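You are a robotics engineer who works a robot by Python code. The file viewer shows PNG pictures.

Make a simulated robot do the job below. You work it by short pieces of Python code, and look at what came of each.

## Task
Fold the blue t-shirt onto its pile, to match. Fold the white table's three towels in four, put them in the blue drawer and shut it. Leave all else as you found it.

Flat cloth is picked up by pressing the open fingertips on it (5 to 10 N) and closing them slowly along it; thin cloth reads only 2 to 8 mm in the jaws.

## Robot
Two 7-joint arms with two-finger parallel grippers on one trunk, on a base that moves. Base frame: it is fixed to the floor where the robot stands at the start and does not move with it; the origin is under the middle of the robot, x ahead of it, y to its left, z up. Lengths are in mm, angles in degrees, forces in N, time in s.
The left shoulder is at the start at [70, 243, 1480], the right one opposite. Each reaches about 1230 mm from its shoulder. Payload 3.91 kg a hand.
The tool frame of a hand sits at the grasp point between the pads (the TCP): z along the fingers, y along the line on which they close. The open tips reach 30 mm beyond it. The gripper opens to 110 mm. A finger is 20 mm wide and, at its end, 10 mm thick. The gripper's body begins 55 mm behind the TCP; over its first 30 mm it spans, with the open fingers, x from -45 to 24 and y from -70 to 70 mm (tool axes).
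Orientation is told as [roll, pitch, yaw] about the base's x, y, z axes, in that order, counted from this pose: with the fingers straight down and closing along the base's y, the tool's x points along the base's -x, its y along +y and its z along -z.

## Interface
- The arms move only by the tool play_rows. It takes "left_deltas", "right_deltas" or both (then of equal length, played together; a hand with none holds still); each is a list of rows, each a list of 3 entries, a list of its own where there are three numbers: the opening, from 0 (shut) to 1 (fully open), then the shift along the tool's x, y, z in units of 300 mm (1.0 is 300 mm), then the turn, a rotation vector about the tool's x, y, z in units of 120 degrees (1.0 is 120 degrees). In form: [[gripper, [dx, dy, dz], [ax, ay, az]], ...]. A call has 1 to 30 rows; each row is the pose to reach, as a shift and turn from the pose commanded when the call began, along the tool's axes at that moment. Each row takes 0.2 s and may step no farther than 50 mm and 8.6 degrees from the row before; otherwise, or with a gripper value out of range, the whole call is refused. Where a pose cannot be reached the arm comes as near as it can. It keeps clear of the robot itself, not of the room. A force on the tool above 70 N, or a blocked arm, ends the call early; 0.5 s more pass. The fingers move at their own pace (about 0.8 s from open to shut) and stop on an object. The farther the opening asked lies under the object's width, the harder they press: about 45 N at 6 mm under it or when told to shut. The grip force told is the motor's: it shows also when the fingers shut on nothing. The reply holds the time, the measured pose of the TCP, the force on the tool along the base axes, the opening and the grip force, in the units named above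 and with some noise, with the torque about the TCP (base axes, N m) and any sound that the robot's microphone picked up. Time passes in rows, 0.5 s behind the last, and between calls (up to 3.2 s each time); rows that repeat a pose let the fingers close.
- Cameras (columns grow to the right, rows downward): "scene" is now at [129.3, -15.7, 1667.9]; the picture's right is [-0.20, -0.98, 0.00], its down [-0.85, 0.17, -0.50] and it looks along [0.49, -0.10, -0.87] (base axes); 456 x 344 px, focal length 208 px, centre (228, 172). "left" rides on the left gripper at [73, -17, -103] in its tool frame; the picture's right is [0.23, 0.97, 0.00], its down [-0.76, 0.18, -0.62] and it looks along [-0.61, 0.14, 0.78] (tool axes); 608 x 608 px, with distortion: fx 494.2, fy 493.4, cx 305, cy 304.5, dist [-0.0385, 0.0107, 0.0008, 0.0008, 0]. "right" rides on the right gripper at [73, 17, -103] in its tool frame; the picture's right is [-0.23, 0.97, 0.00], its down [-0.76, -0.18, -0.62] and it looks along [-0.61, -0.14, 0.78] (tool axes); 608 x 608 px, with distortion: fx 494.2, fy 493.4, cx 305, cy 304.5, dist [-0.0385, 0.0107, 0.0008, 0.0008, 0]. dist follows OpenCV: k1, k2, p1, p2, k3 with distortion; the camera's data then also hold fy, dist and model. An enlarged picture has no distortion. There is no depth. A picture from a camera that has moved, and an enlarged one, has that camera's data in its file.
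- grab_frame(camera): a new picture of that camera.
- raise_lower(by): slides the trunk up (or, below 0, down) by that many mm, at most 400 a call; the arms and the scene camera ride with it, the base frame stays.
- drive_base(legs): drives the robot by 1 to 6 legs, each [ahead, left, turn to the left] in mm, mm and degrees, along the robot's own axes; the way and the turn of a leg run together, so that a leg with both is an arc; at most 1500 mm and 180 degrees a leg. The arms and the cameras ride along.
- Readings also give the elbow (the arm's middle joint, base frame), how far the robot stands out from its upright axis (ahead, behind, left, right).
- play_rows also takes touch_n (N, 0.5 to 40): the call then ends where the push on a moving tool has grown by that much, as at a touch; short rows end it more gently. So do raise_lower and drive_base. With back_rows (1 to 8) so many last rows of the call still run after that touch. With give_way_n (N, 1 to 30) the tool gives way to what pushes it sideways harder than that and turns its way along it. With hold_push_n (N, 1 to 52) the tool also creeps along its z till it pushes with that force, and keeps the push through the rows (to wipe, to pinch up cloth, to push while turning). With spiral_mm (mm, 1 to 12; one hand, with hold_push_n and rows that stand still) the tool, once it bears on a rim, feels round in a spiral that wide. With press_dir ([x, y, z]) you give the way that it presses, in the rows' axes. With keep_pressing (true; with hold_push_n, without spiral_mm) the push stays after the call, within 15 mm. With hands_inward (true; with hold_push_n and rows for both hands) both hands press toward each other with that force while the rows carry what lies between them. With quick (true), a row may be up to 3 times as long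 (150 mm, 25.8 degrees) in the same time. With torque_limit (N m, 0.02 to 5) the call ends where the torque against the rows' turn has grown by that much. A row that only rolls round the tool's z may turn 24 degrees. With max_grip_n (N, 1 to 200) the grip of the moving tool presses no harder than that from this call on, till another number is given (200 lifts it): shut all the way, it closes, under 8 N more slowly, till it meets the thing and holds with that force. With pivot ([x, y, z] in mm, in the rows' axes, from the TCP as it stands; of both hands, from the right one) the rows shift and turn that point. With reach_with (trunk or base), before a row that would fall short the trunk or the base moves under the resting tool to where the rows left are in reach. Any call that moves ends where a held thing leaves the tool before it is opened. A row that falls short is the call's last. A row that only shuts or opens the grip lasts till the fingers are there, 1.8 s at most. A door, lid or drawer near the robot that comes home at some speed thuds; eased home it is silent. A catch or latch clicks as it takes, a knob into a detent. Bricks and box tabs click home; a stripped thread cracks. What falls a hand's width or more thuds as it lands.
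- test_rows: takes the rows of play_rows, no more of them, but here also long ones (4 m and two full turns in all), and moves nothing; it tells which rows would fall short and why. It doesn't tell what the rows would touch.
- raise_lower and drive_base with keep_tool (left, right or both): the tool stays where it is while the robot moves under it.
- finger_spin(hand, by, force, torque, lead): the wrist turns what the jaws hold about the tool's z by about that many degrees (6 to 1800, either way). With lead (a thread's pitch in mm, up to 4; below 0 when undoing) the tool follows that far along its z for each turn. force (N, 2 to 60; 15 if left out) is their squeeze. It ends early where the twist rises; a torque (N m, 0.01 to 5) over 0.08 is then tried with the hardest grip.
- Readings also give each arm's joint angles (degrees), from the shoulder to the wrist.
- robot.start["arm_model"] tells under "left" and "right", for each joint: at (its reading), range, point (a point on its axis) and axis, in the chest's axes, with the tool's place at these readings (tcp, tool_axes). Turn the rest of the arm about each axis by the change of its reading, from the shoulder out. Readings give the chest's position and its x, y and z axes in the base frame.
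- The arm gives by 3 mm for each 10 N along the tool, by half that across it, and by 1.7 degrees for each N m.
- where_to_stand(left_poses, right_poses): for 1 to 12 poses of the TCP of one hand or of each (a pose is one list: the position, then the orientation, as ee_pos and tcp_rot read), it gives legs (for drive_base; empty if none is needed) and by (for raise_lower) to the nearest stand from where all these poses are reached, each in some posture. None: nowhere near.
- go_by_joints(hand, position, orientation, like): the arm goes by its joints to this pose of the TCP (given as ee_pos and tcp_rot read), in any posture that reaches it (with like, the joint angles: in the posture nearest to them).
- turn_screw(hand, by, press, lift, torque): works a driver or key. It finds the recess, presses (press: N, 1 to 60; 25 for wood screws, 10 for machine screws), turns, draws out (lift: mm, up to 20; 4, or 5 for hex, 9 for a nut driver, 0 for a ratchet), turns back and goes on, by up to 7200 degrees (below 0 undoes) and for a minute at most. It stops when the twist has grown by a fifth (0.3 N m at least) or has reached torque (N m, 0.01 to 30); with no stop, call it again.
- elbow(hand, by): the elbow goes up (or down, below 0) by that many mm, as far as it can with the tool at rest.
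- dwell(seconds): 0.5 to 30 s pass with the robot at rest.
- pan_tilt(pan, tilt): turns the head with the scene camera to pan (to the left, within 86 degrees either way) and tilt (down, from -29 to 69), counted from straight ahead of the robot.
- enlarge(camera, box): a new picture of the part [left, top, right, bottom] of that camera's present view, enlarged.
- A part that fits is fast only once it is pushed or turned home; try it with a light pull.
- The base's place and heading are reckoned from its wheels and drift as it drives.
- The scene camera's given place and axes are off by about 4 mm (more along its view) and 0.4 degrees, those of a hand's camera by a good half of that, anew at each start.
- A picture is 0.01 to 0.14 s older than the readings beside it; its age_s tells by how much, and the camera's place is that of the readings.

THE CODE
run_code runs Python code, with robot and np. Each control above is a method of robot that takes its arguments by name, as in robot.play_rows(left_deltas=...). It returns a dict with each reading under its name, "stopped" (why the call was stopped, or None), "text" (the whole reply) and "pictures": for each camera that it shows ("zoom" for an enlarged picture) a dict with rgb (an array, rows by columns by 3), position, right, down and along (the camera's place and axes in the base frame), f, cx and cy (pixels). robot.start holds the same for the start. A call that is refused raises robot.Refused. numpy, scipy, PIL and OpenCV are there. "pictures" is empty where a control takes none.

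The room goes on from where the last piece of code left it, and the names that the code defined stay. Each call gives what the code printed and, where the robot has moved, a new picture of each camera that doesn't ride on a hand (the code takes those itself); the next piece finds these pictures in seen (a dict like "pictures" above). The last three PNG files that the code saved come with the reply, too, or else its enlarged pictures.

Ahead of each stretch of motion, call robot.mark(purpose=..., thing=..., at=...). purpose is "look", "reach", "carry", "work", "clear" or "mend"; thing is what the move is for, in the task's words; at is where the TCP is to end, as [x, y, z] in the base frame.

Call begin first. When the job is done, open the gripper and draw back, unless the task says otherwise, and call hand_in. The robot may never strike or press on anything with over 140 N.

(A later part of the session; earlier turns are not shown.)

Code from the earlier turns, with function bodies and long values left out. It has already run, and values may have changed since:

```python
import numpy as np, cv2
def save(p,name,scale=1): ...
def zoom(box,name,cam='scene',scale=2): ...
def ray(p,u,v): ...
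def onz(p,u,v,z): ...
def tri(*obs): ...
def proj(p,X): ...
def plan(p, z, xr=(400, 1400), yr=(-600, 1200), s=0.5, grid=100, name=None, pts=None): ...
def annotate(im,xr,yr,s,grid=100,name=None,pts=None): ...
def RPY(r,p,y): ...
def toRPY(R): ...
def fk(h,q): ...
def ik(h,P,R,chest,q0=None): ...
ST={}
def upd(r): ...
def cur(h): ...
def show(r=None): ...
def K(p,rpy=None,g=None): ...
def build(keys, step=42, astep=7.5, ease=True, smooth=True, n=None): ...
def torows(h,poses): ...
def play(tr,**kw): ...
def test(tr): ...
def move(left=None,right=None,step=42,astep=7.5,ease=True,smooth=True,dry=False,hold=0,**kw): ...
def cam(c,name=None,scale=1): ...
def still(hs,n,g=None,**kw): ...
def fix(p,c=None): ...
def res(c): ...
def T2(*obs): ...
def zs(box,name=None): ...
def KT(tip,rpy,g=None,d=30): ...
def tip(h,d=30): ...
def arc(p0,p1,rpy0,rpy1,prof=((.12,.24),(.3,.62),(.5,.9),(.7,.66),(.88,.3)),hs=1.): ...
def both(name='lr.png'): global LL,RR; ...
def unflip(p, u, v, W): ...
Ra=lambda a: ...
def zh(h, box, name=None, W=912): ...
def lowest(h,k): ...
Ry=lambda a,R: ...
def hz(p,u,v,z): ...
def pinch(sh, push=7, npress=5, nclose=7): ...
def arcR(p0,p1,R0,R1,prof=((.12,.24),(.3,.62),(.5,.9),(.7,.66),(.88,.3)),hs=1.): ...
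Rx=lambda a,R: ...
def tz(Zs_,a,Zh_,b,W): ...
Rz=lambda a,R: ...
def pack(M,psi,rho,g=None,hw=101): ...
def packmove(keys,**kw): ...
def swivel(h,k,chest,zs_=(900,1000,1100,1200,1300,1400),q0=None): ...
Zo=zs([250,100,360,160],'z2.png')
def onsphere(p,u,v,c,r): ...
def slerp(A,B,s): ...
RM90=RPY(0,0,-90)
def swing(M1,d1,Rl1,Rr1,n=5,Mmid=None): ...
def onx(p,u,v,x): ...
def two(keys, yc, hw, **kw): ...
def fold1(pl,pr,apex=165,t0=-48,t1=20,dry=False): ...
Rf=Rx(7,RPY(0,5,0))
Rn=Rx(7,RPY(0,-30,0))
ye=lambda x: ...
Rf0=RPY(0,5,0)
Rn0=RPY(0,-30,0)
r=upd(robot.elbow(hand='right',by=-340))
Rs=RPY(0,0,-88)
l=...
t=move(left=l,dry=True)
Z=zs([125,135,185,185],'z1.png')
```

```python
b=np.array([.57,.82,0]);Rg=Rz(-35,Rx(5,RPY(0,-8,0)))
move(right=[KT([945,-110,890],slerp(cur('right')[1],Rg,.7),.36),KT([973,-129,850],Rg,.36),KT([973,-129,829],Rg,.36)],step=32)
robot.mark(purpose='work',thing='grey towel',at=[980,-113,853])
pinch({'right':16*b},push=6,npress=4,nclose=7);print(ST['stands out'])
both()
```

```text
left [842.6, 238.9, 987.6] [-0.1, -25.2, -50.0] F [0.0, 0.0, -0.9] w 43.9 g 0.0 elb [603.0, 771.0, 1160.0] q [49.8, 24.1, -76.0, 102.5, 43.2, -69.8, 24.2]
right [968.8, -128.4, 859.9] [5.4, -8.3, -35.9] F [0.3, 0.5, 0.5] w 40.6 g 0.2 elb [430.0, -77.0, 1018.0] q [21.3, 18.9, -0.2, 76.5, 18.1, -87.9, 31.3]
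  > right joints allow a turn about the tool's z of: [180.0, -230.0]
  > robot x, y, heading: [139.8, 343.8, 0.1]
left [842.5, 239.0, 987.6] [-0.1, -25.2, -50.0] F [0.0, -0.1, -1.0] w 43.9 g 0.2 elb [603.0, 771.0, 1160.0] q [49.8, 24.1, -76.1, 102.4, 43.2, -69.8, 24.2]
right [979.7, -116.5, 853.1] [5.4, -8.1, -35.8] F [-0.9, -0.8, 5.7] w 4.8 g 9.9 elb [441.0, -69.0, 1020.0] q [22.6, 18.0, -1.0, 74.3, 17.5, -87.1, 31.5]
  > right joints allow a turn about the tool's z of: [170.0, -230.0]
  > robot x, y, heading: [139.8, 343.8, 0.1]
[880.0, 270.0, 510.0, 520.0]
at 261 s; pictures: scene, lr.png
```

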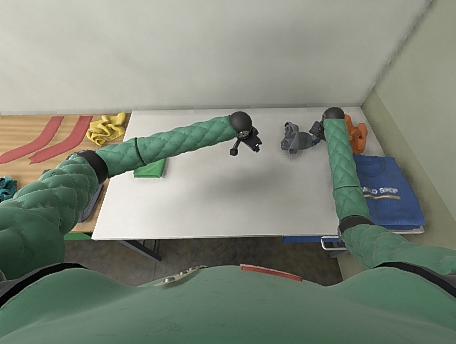

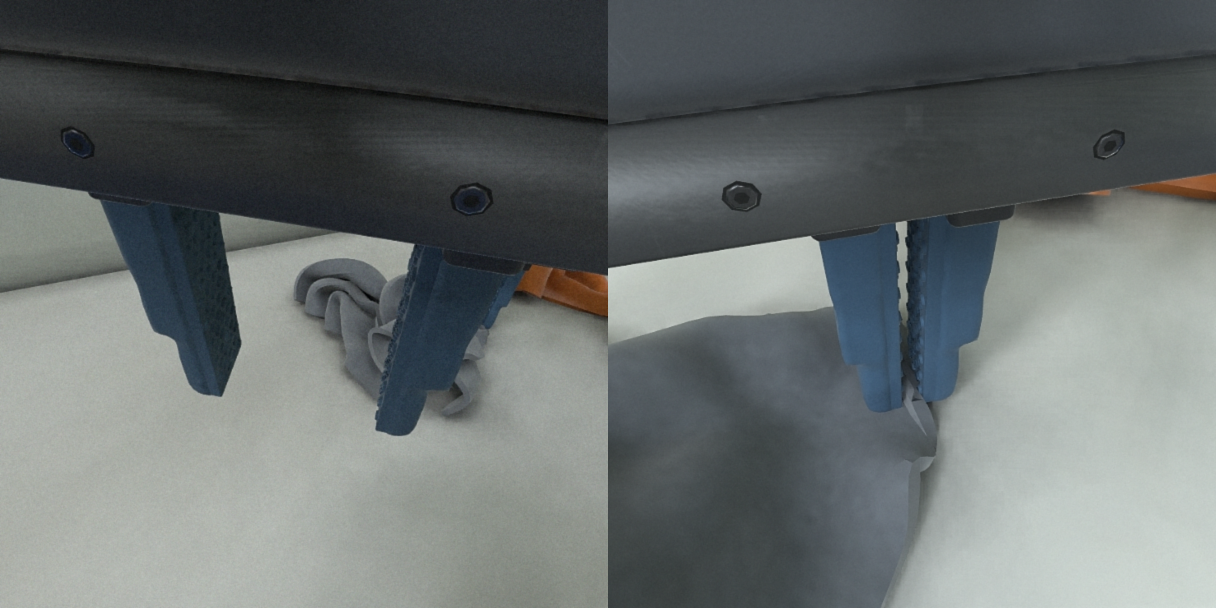

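```python
robot.mark(purpose='carry',thing='grey towel',at=[800,250,1250])
a=tip('right')
r_=[KT(a+[0,20,70],Rg),KT([920,40,1080],Ry(-25,RPY(0,0,-60))),KT([820,250,1230],Ry(-45,RM90))]
l=[KT([820,270,965],RPY(0,-30,-45),.4),KT([730,340,985],RPY(0,-50,-30),.4),KT([650,320,1005],RPY(0,-68,-15),.4)]
t=move(left=l,right=r_,dry=True)
if 'every row' in t['text']:
    move(left=l,right=r_,step=34);both();print(ST['stands out'])
    Z=zs([190,70,320,215],'z1.png')
```

```text
16 rows: every row is in reach
left [622.7, 327.4, 1017.4] [-0.3, -67.9, -14.6] F [0.0, -1.0, -0.9] w 43.9 g 0.0 elb [320.0, 850.0, 1022.0] q [12.0, 33.3, -69.8, 130.7, -38.2, -69.5, 67.2]
right [798.5, 253.1, 1247.1] [44.6, -0.4, -90.0] F [-0.2, 0.6, -0.4] w 4.2 g 7.6 elb [388.0, 163.0, 973.0] q [15.7, -5.7, -18.1, 133.1, -14.3, -105.9, 99.1]
  > left joints allow a turn about the tool's z of: [310.0, -160.0]
  > right joints allow a turn about the tool's z of: [0.0, -360.0]
  > robot x, y, heading: [139.7, 343.8, 0.1]
[690.0, 270.0, 600.0, 320.0]
at 267 s; pictures: scene, lr.png, z1.png
```

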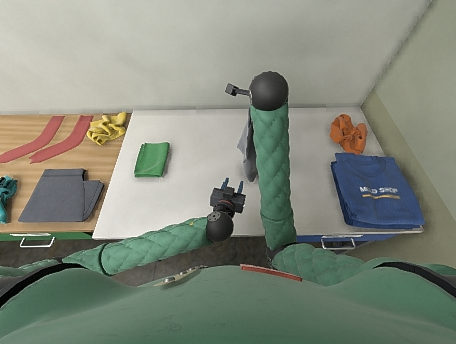

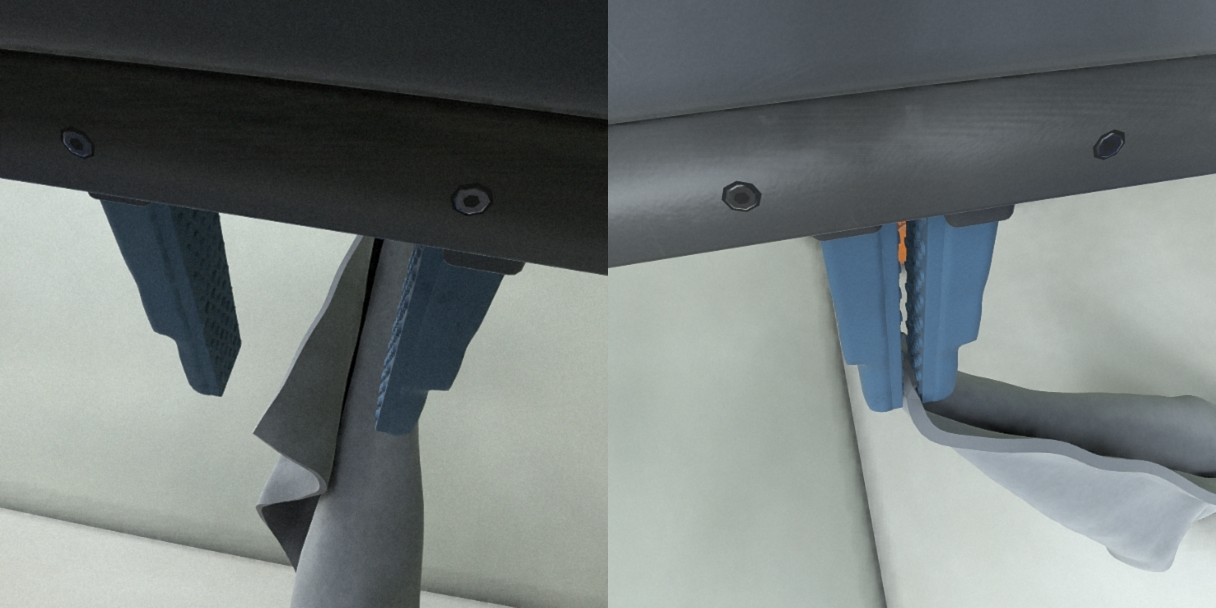

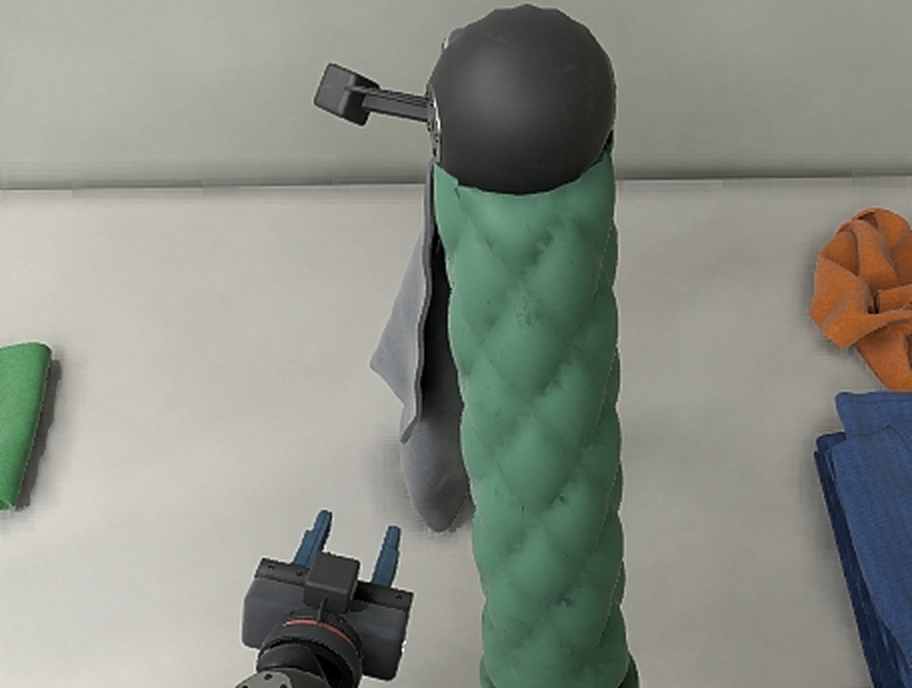

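```python
Zc=zs([228,120,268,180],'z1.png')
C,e=tri(unflip(LL,253,434,608),(Z,403/2,443/2));print(C,e,np.linalg.norm(C-tip('right')))
print(tri(unflip(LL,257,508,608),(Z,370/2,366/2)),tri(unflip(LL,322,487,608),(Z,418/2,412/2)))
ZL=zh('left',[200,220,500,608],'z2.png')
```

```text
[743.2 302.8 989.2] [21.5, 21.5] 253.51042253682343
(array([865.3, 302.7, 939.8]), [2.1, 2.1]) (array([792.2, 269.6, 967.3]), [5.3, 5.3])
at 271 s; pictures: z1.png, z2.png
```

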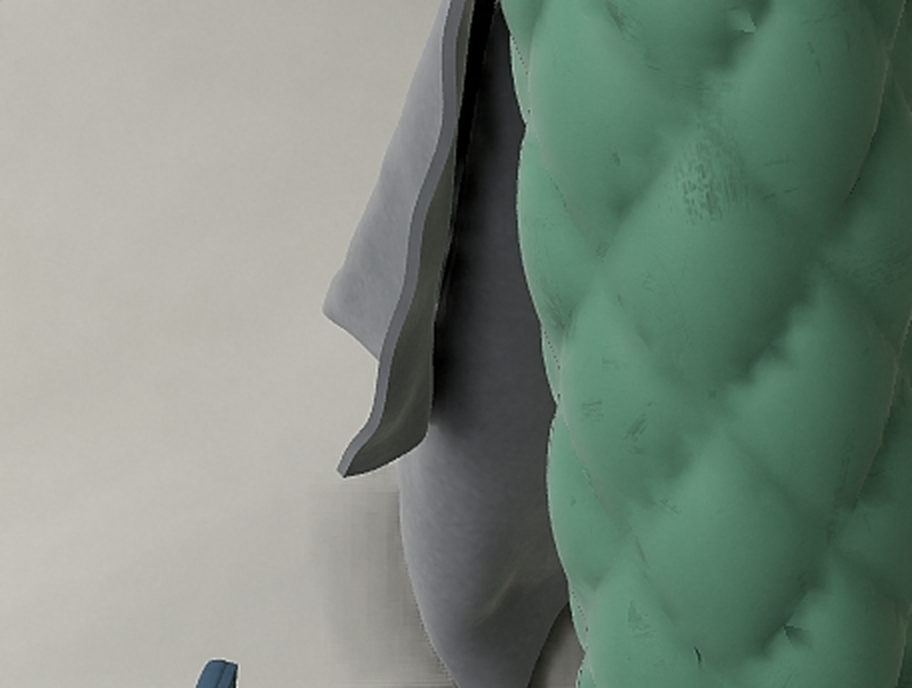

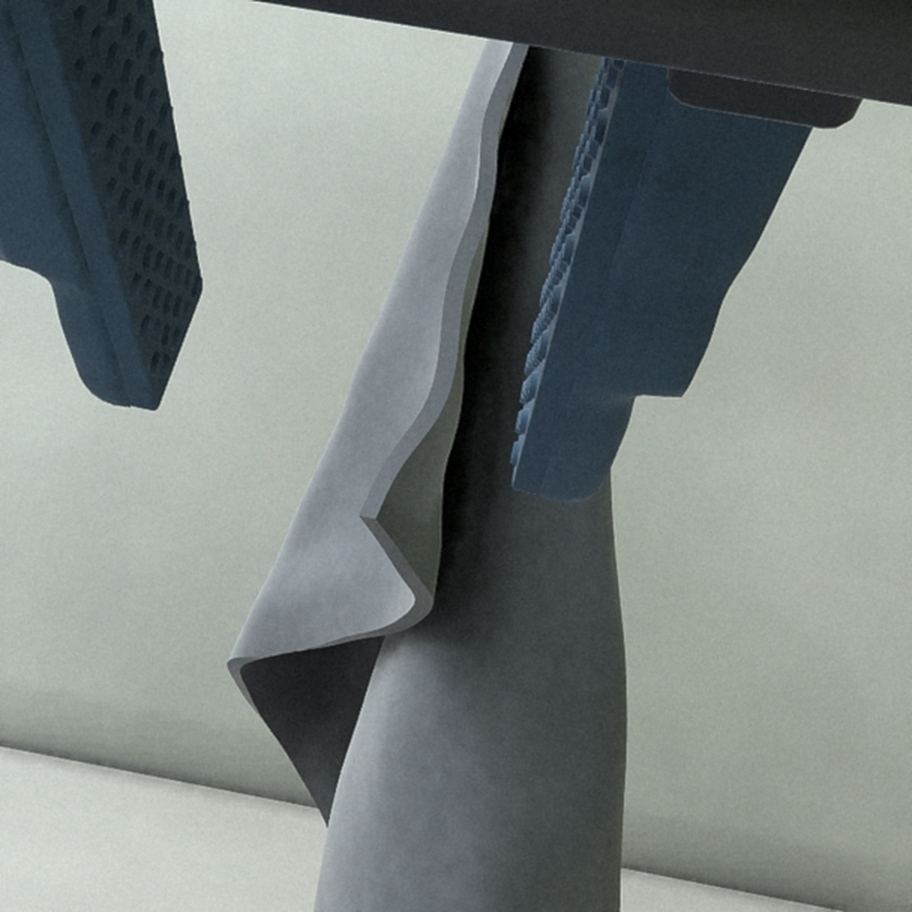

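```python
C,e=tz(Zc,(342,474),ZL,(367,517),912);print(C,e,np.linalg.norm(C-tip('right')))
print(tz(Zc,(424,436),ZL,(426,605),912),tz(Zc,(412,230),ZL,(470,220),912))
ZL2=zh('left',[200,220,500,608],'z2.png')
```

```text
[749.5 299.5 991.1] [5.1, 5.1] 249.26226197676905
(array([779. , 271.8, 974.3]), [1.4, 1.4]) (array([ 791.2,  279.1, 1072.7]), [4.3, 4.3])
at 271 s; pictures: z2.png
```

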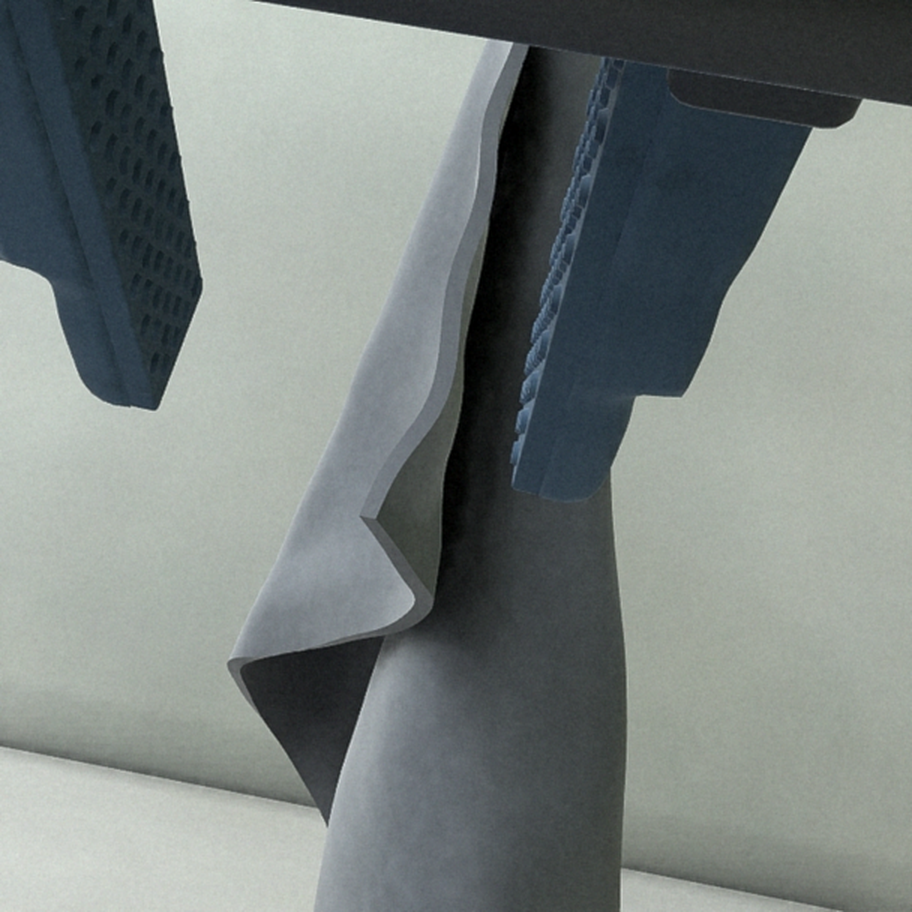

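```python
Zc=zs([228,120,268,180],'z1.png')
print(tip('left'),tip('right'))
```

```text
[ 649.55834409  320.24160502 1006.11342682] [ 819.56459159  252.95087483 1225.73973917]
at 271 s; pictures: z1.png
```

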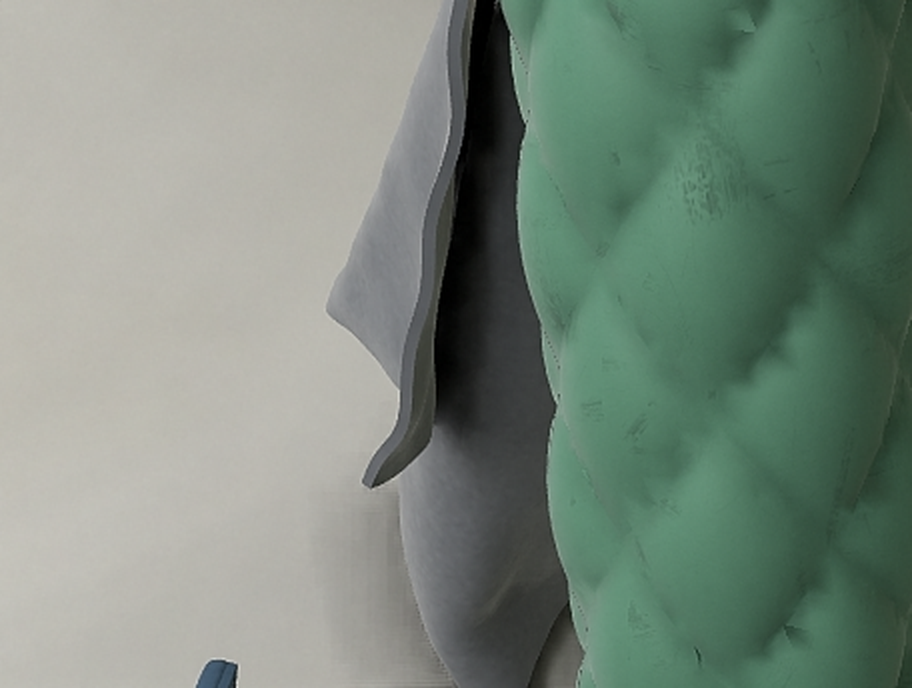

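```python
C,e=tz(Zc,(367,485),ZL2,(367,517),912);N,e2=tz(Zc,(428,440),ZL2,(426,605),912);print(C,e,N,e2,np.linalg.norm(C-tip('right')))
n=(N-C)/np.linalg.norm(N-C);ev=tip('right')-C;ev-=n*(ev@n);ev/=np.linalg.norm(ev);print(n,ev)
az=np.degrees(np.arctan2(n[1],n[0]));Rc=RPY(0,-68,max(az,-30))
G=C+25*n+12*ev;print(G,az)
robot.mark(purpose='reach',thing='grey towel',at=(G-30*Rc[:,2]).round().tolist())
l=[KT(G-50*Rc[:,2],Rc,.32),KT(G,Rc,.3)]
t=move(left=l,dry=True)
if 'every row' in t['text']:
    move(left=l,step=22)
    still(['left'],0,g=[.18,.06,0,0]);both()
```

```text
[746.2 295.4 990.7] [0.4, 0.4] [777.5 271.3 974.3] [0.5, 0.5] 249.85589950042723
[ 0.73178395 -0.56345026 -0.38342673] [ 0.3306985  -0.1983672   0.92265321]
[768.46298071 278.93333708 992.18617025] -37.595121944903276
5 rows: every row is in reach
left [744.1, 293.2, 1003.2] [-0.3, -67.8, -29.9] F [-0.2, -1.1, -1.5] w 34.1 g 0.0 elb [425.0, 854.0, 1063.0] q [25.9, 33.7, -70.5, 119.9, -20.6, -50.7, 62.8]
right [798.2, 253.5, 1247.3] [44.6, -0.4, -90.0] F [-0.2, 0.4, -0.7] w 4.2 g 7.6 elb [388.0, 163.0, 973.0] q [15.7, -5.7, -18.1, 133.3, -14.4, -106.1, 99.0]
  > left joints allow a turn about the tool's z of: [300.0, -160.0]
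  > robot x, y, heading: [139.8, 343.9, 0.1]
left [744.1, 293.2, 1002.7] [0.3, -68.1, -30.4] F [-0.2, -1.0, -1.3] w 2.7 g 45.2 elb [424.0, 854.0, 1063.0] q [25.7, 33.7, -70.5, 119.8, -21.0, -50.6, 62.8]
right [798.4, 253.1, 1247.1] [44.6, -0.4, -90.0] F [-0.3, 0.6, -0.9] w 4.2 g 7.1 elb [388.0, 163.0, 973.0] q [15.7, -5.7, -18.1, 133.3, -14.4, -106.1, 99.0]
  > left joints allow a turn about the tool's z of: [300.0, -160.0]
  > robot x, y, heading: [139.8, 343.8, 0.1]
at 274 s; pictures: scene, lr.png
```

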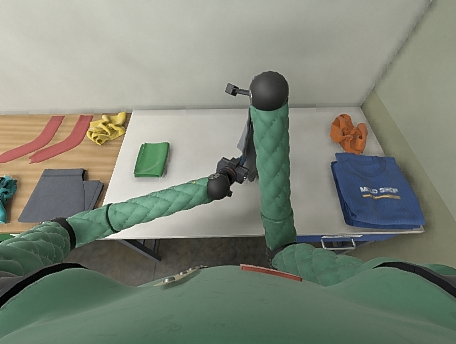

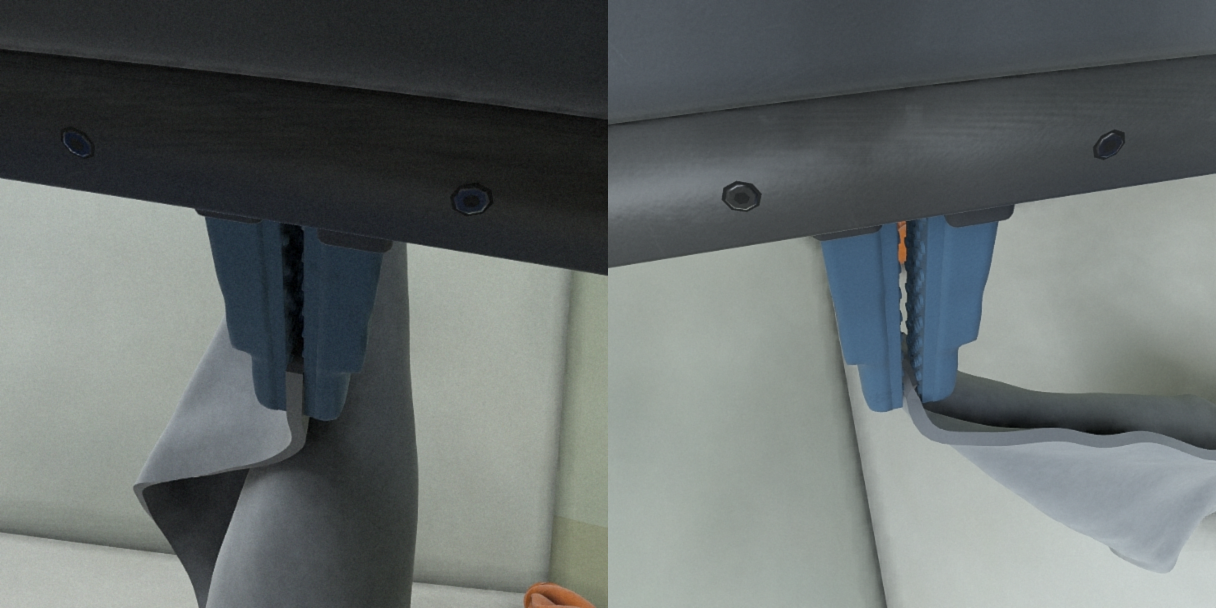

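```python
TL=RM90;TR=Rx(35,RM90)
robot.mark(purpose='work',thing='grey towel',at=[960,450,1280])
l,r_=swing([980,450,1260],[0,232,0],Ry(-40,TL),Ry(-40,TR))
t=move(left=l,right=r_,dry=True)
if 'every row' in t['text']:
    move(left=l,right=r_,step=36)
    both();Z=zs([120,40,300,200],'z1.png')
```

```text
12 rows: every row is in reach
left [960.3, 565.7, 1283.3] [40.0, -0.1, -89.7] F [0.3, -0.4, -0.9] w 2.6 g 44.6 elb [565.0, 989.1, 1435.0] q [82.4, 52.5, -85.5, 115.7, 47.9, -73.5, -21.3]
right [964.0, 316.5, 1280.0] [46.2, 25.8, -65.6] F [-0.2, 0.6, -1.2] w 4.2 g 7.4 elb [512.0, 174.0, 1037.0] q [30.4, -7.7, -5.9, 110.7, 26.5, -97.1, 98.5]
  > left joints allow a turn about the tool's z of: [180.0, -270.0]
  > right joints allow a turn about the tool's z of: [10.0, -360.0]
  > robot x, y, heading: [139.8, 343.8, 0.1]
at 279 s; pictures: scene, lr.png, z1.png
```

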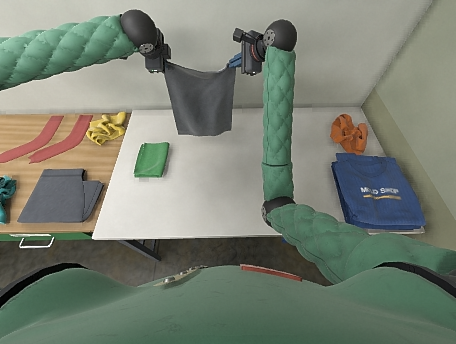

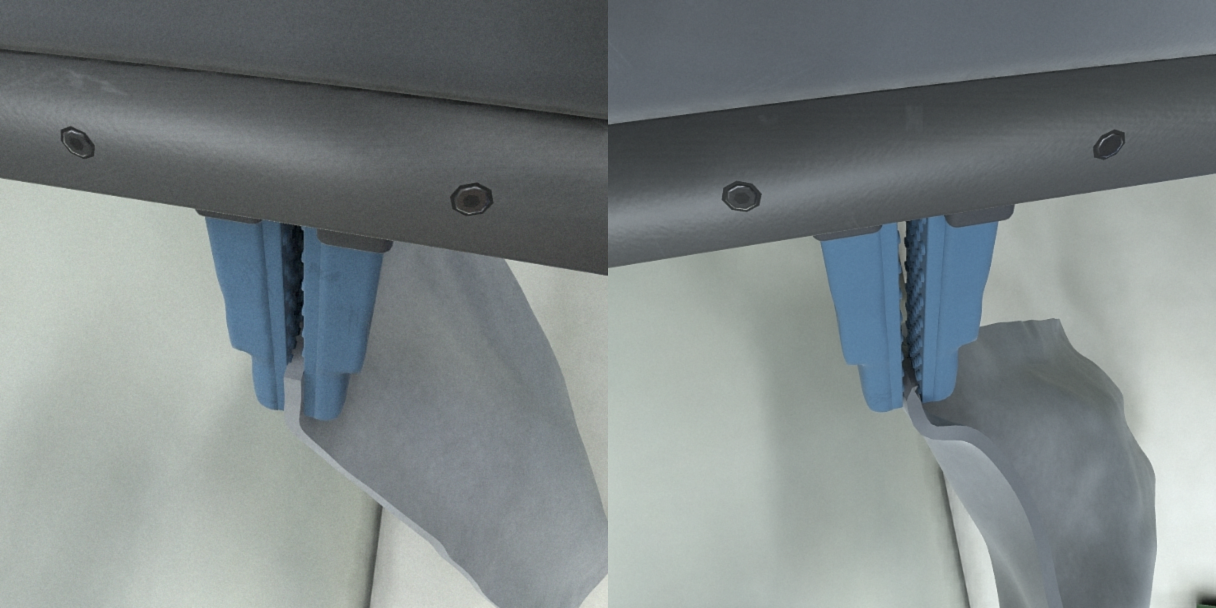

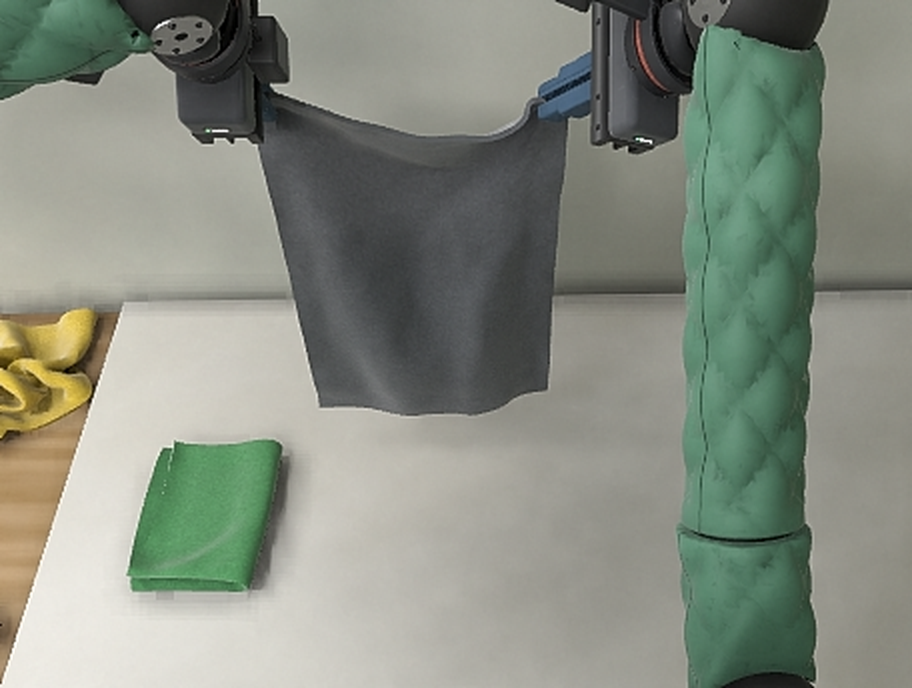

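```python
print([onx(Z,u/2,v/2,985) for u,v in((320,406),(548,389),(430,415))])
keys=[(1045,1235,-40),(1015,1180,-40),(918,1110,-40),(798,1020,-42),(696,935,-45),(615,880,-48)]
t=two(keys,440,124,dry=True)
if 'every row' in t['text']:
    two(keys,440,124,step=34)
    both();Z=zs([135,110,285,240],'z1.png')
    plan(Z,824,xr=(550,1100),yr=(200,720),s=1.5,grid=50,name='p0.png');
```

```text
[array([985., 595., 893.]), array([985., 330., 922.]), array([985., 469., 878.])]
17 rows: every row is in reach
left [593.1, 566.2, 900.3] [47.7, 0.4, -90.3] F [0.7, -2.0, -0.5] w 2.6 g 45.2 elb [415.0, 1018.9, 1234.0] q [41.6, 57.5, -105.6, 129.8, -20.0, -75.4, 13.5]
right [596.0, 299.9, 897.9] [53.1, 22.9, -62.8] F [0.1, 1.9, -1.0] w 4.2 g 7.4 elb [-16.0, 104.0, 987.0] q [-28.4, 0.1, -11.1, 124.1, 31.9, -51.1, 71.9]
  > left joints allow a turn about the tool's z of: [210.0, -260.0]
  > right joints allow a turn about the tool's z of: [0.0, -360.0]
  > robot x, y, heading: [139.8, 343.8, 0.1]
at 287 s; pictures: scene, lr.png, z1.png, p0.png
```

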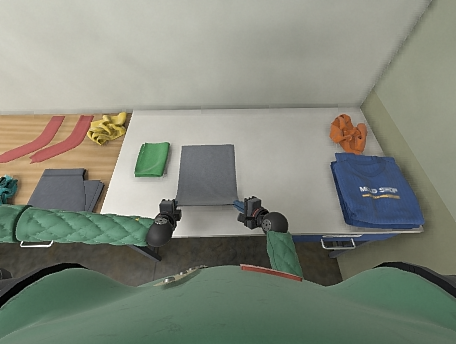

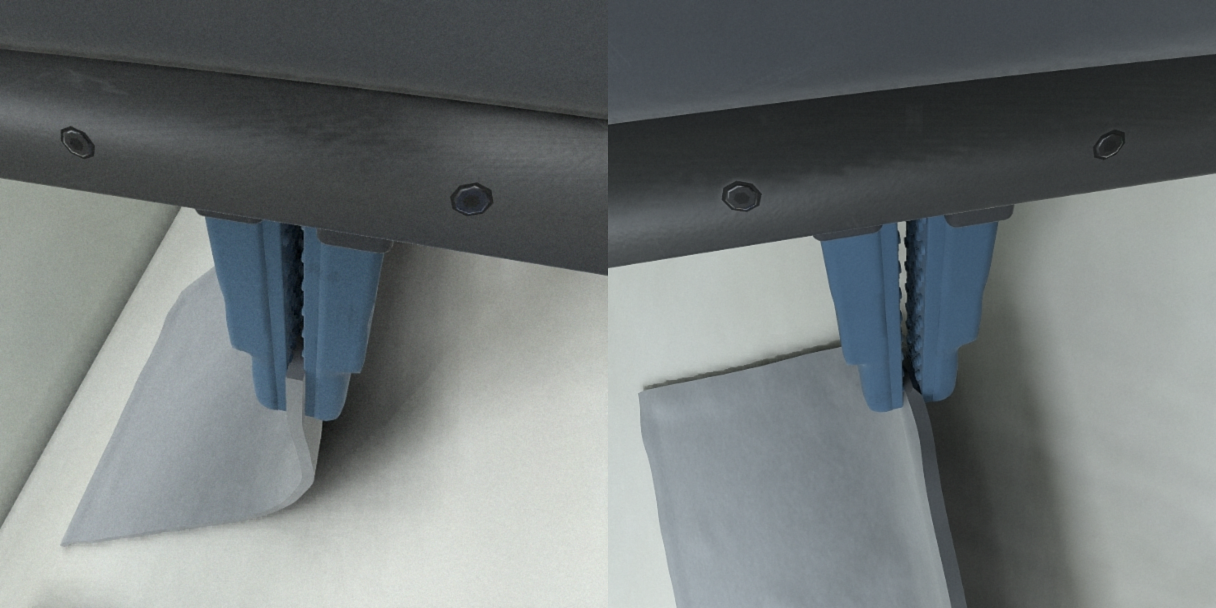

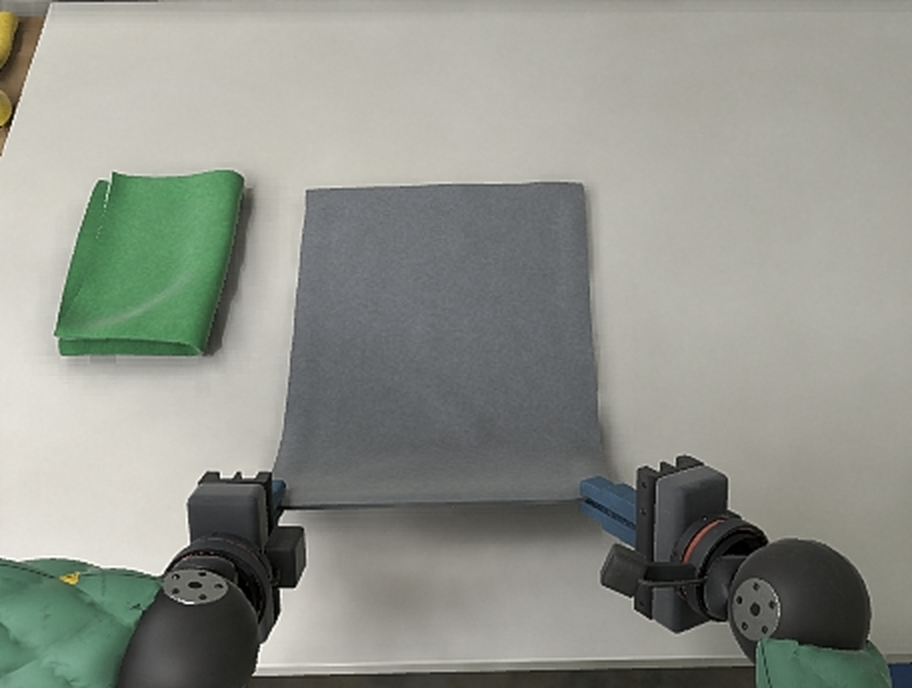

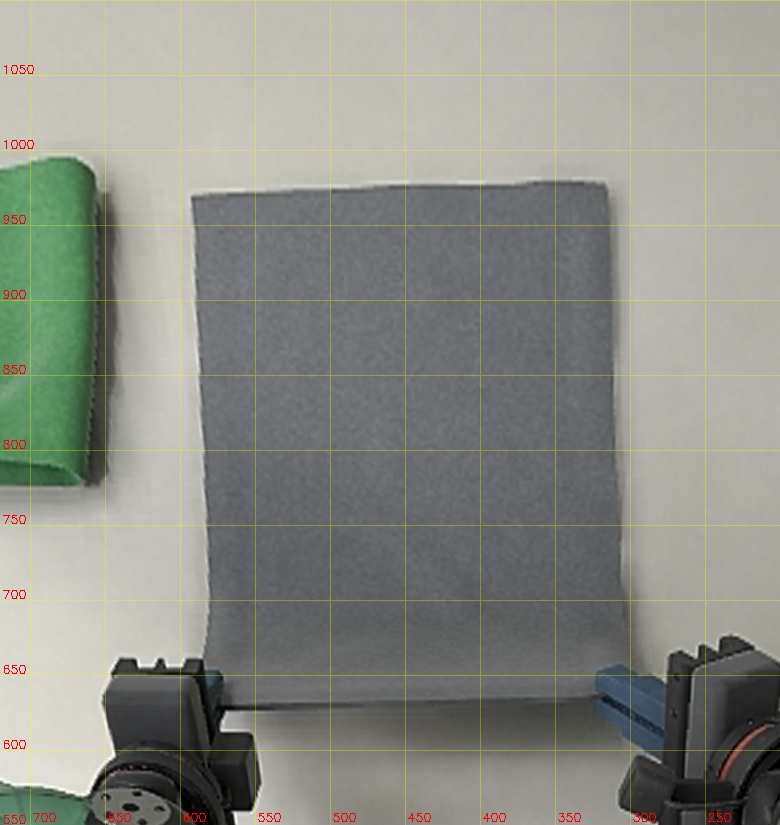

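```python
t=fold1([935,579,843],[951,333,843],dry=True)
if 'every row' in t['text']:
    fold1([935,579,843],[951,333,843])
    both();Z=zs([135,110,285,240])
    plan(Z,828,xr=(700,1100),yr=(200,720),s=1.5,grid=50,name='p0.png');
```

```text
17 rows: every row is in reach
left [946.5, 579.0, 872.4] [-19.8, -0.2, -90.1] F [-0.6, 0.0, 0.0] w 2.6 g 44.8 elb [636.0, 847.0, 1275.0] q [64.7, 33.1, -94.7, 70.2, 87.9, -80.7, -52.7]
right [961.3, 316.0, 867.2] [-23.6, 32.9, -103.3] F [-0.3, 0.1, -0.6] w 4.2 g 7.1 elb [505.0, 145.0, 1029.0] q [29.3, -4.7, -5.2, 64.0, 37.2, -104.2, 109.0]
  > left joints allow a turn about the tool's z of: [110.0, -220.0]
  > right joints allow a turn about the tool's z of: [70.0, -290.0]
  > robot x, y, heading: [139.8, 343.8, 0.1]
at 291 s; pictures: scene, lr.png, p0.png
```

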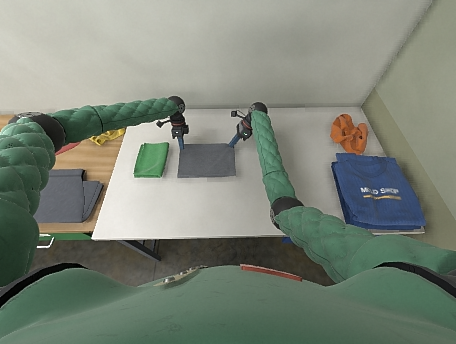

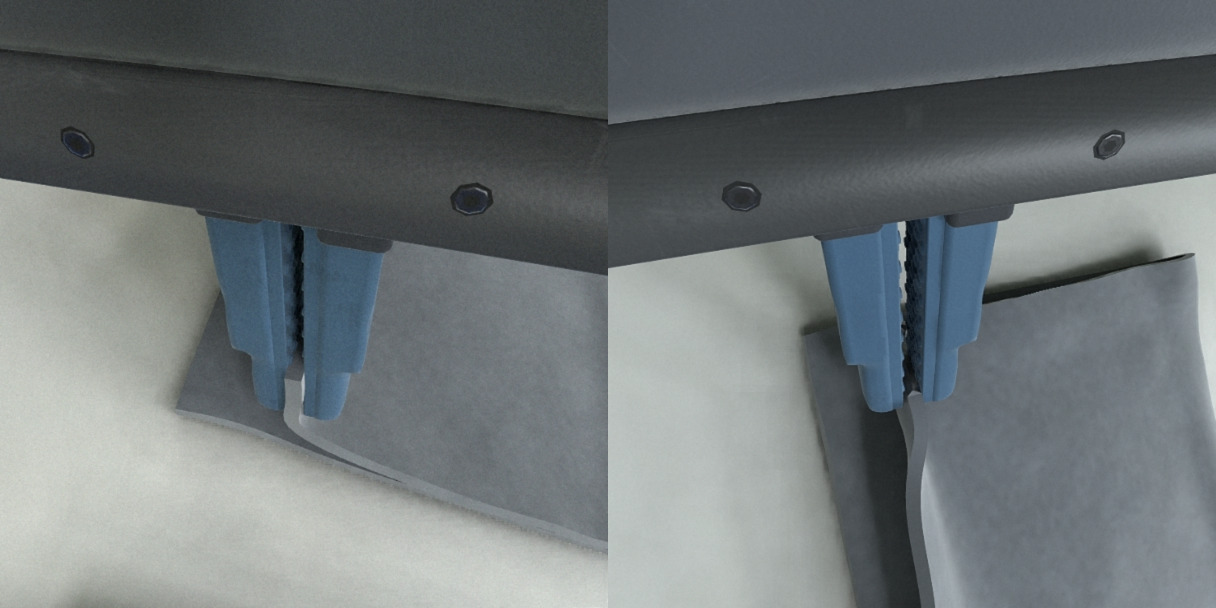

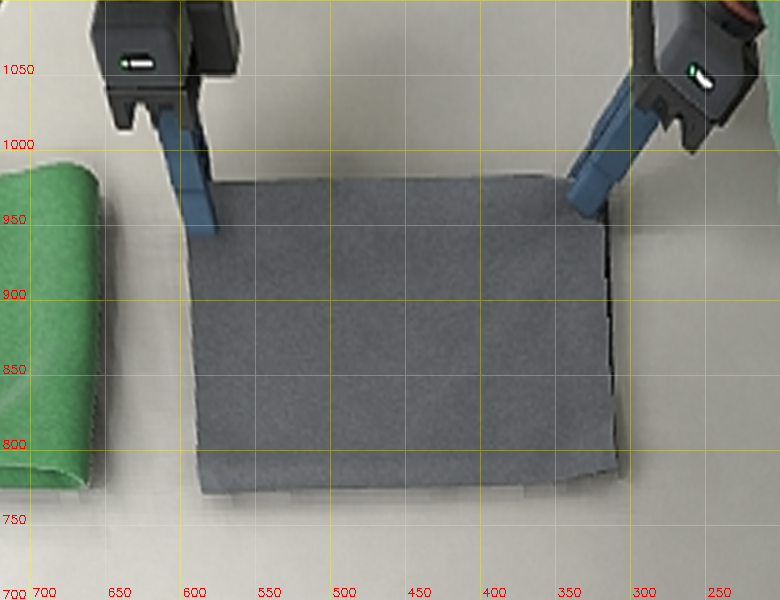

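```python
robot.mark(purpose='clear',thing='grey towel',at=[970,580,900])
still(['left','right'],0,g=[.12,.22])
robot.mark(purpose='reach',thing='grey towel',at=[955,325,898])
l=[KT([960,579,872],Ry(15,TL),.25),KT([965,500,915],RPY(0,8,-50),.35),KT([953,330,868],Rf,.42)]
r_=[KT([972,322,872],Ry(15,TR),.25),KT([870,265,915],RPY(12,-15,-45),.35),KT([812,325,868],Rn,.42)]
t=move(left=l,right=r_,dry=True)
if 'every row' in t['text']:
    move(left=l,right=r_)
    both();Z=zs([135,110,285,240])
    plan(Z,828,xr=(700,1100),yr=(200,720),s=1.5,grid=50,name='p0.png');
```

```text
left [945.5, 579.8, 872.9] [-19.8, -0.4, -90.0] F [-0.2, 0.1, 0.2] w 24.6 g 0.1 elb [635.0, 849.0, 1275.0] q [64.6, 33.3, -94.6, 70.3, 88.0, -80.6, -52.7]
right [960.0, 317.1, 867.9] [-23.6, 32.8, -103.3] F [-0.2, 0.1, -0.4] w 24.1 g 0.0 elb [505.0, 145.0, 1028.0] q [29.3, -4.7, -5.3, 64.1, 37.1, -104.3, 109.1]
  > left joints allow a turn about the tool's z of: [110.0, -220.0]
  > right joints allow a turn about the tool's z of: [70.0, -290.0]
  > robot x, y, heading: [139.8, 343.8, 0.1]
19 rows: every row is in reach
left [955.6, 326.0, 896.6] [7.1, 4.9, 0.6] F [0.0, 0.5, 0.2] w 45.6 g 0.0 elb [686.0, 692.0, 1246.0] q [63.9, 15.6, -92.0, 70.7, 68.7, -82.0, 59.0]
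right [796.8, 321.1, 893.6] [8.1, -29.8, -4.2] F [0.1, 0.1, -0.1] w 46.1 g 0.1 elb [396.0, -98.0, 1011.0] q [19.1, 24.3, -52.3, 108.2, 8.5, -77.0, 58.2]
  > left joints allow a turn about the tool's z of: [230.0, -120.0]
  > right joints allow a turn about the tool's z of: [110.0, -310.0]
  > robot x, y, heading: [139.8, 343.8, 0.1]
at 298 s; pictures: scene, lr.png, p0.png
```

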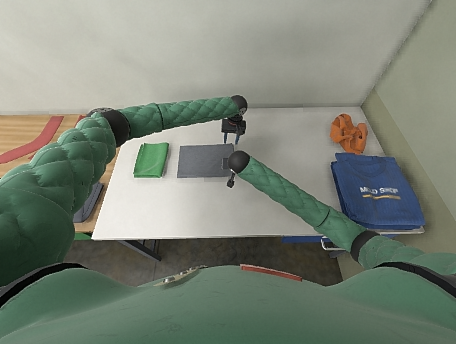

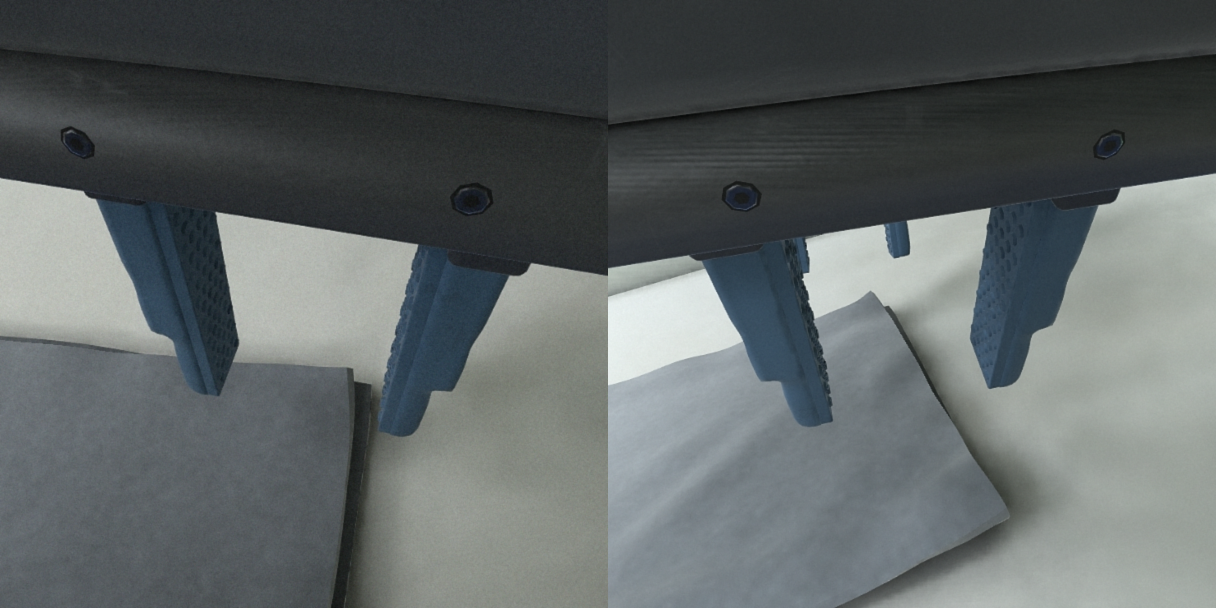

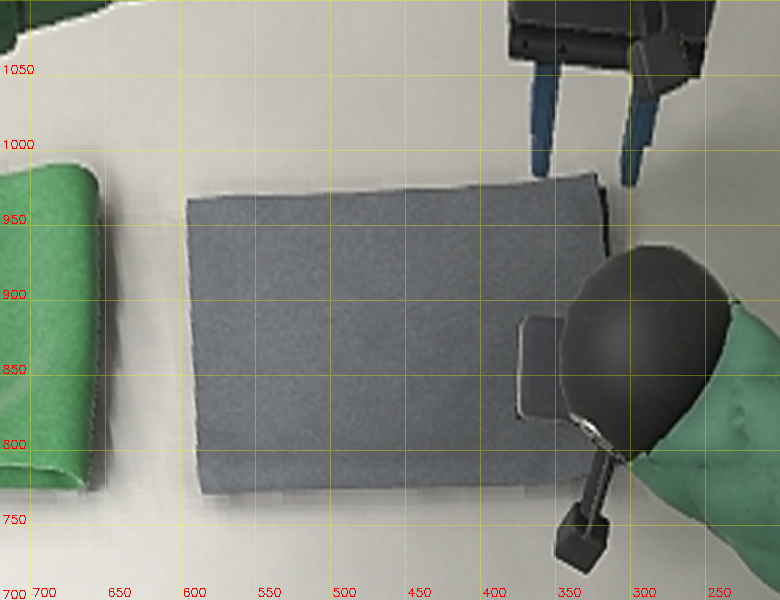

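```python
a=hz(LL,371,385,825);b=hz(RR,1009-608,518,835);print(a,hz(LL,347,600,825),b,hz(RR,888-608,306,825))
ye=lambda x:b[1]+(a[1]-b[1])*(x-b[0])/(a[0]-b[0])
move(left=[KT([952,ye(952)+16,832],Rf,.39)],right=[KT([808,ye(808)+16,835],Rn,.39)],step=20)
robot.mark(purpose='work',thing='grey towel',at=[955,345,856])
pinch({'left':[0,16,0],'right':[0,16,0]},push=6,npress=4,nclose=7)
both()
```

```text
[975.5 313.2 825. ] [901.2 309.1 825. ] [780.2 310.2 835. ] [977.2 315.5 825. ]
left [955.1, 325.9, 862.6] [7.1, 4.9, 0.6] F [0.2, 0.1, 0.4] w 42.6 g 0.0 elb [682.0, 680.0, 1233.0] q [62.6, 14.2, -93.3, 67.4, 68.4, -79.5, 57.9]
right [793.4, 322.9, 861.3] [8.1, -29.7, -3.7] F [0.0, 0.5, -0.2] w 43.2 g 0.1 elb [386.0, -95.0, 1006.0] q [17.9, 23.9, -52.9, 105.5, 7.3, -73.7, 58.1]
  > left joints allow a turn about the tool's z of: [230.0, -120.0]
  > right joints allow a turn about the tool's z of: [110.0, -310.0]
  > robot x, y, heading: [139.8, 343.8, 0.1]
left [954.2, 341.7, 855.4] [7.3, 4.9, 0.5] F [-0.3, -0.8, 5.3] w 7.9 g 20.6 elb [678.0, 690.0, 1230.0] q [62.0, 15.3, -93.2, 67.5, 67.9, -79.1, 57.0]
right [798.0, 340.6, 855.0] [8.5, -30.0, -3.8] F [0.0, -1.1, 6.4] w 10.7 g 42.9 elb [390.0, -78.0, 1001.0] q [18.2, 22.1, -53.3, 103.6, 6.4, -73.0, 58.2]
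  > left joints allow a turn about the tool's z of: [230.0, -120.0]
  > right joints allow a turn about the tool's z of: [110.0, -310.0]
  > robot x, y, heading: [139.8, 343.8, 0.1]
at 303 s; pictures: scene, lr.png
```

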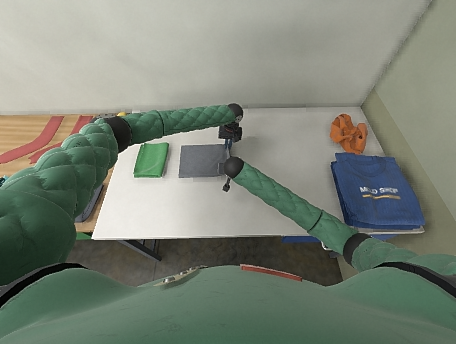

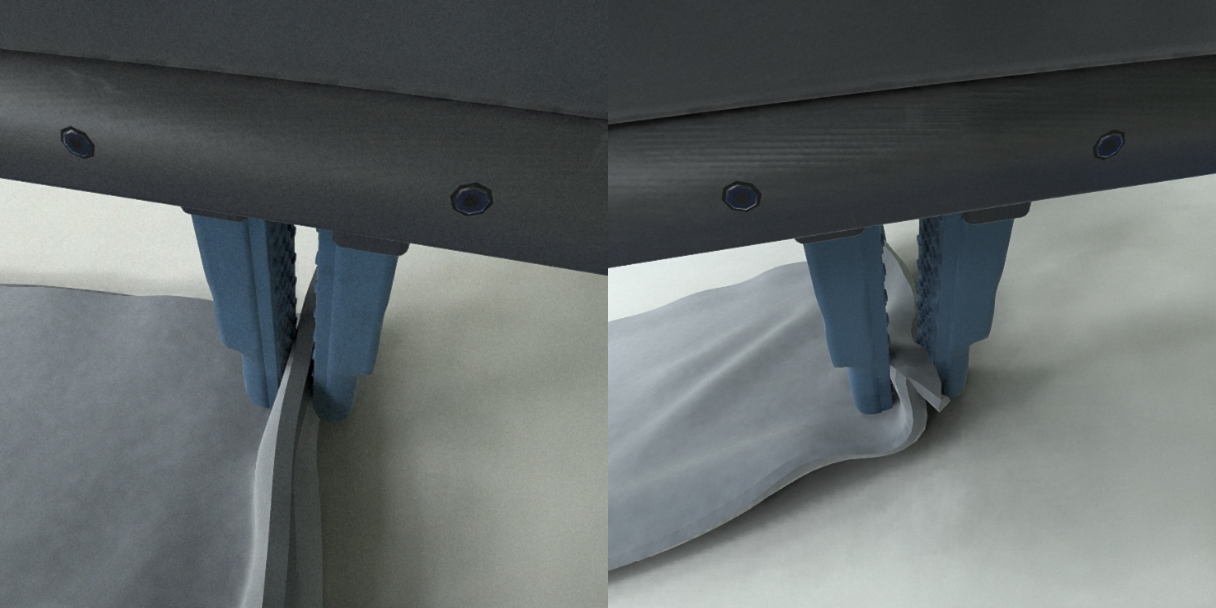

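```python
def fold2(pl,pr,tilt=-28,dry=False):
    a,b=tip('left'),tip('right');l=[];r=[]
    for s,z,t in((.13,873,5),(.48,922,-4),(.78,892,tilt*.6),(1,None,tilt)):
        for p0,p1,T,o in((a,np.array(pl,float),Rf0,l),(b,np.array(pr,float),Rn0,r)):
            p=p0+(p1-p0)*s
            if z is not None: p[2]=z
            o.append(KT(p,Rx(t,T)))
    return move(left=l,right=r,step=24,dry=dry)
t=fold2([944,552,851],[805,546,854],dry=True)
if 'every row' in t['text']:
    fold2([944,552,851],[805,546,854]);both()
```

```text
14 rows: every row is in reach
left [945.5, 567.6, 874.7] [-28.2, 4.6, -2.3] F [-0.1, -0.2, -0.5] w 6.8 g 14.5 elb [556.0, 907.0, 1220.0] q [51.9, 40.6, -76.4, 76.8, 93.1, -61.7, 24.1]
right [791.0, 559.3, 872.7] [-31.8, -25.6, 15.4] F [0.1, 0.8, 0.1] w 10.1 g 40.6 elb [503.0, 168.0, 1030.0] q [31.8, -3.7, -71.3, 79.0, -10.2, -104.9, 56.2]
  > left joints allow a turn about the tool's z of: [190.0, -150.0]
  > right joints allow a turn about the tool's z of: [50.0, -270.0]
  > robot x, y, heading: [139.8, 343.9, 0.1]
at 306 s; pictures: scene, lr.png
```

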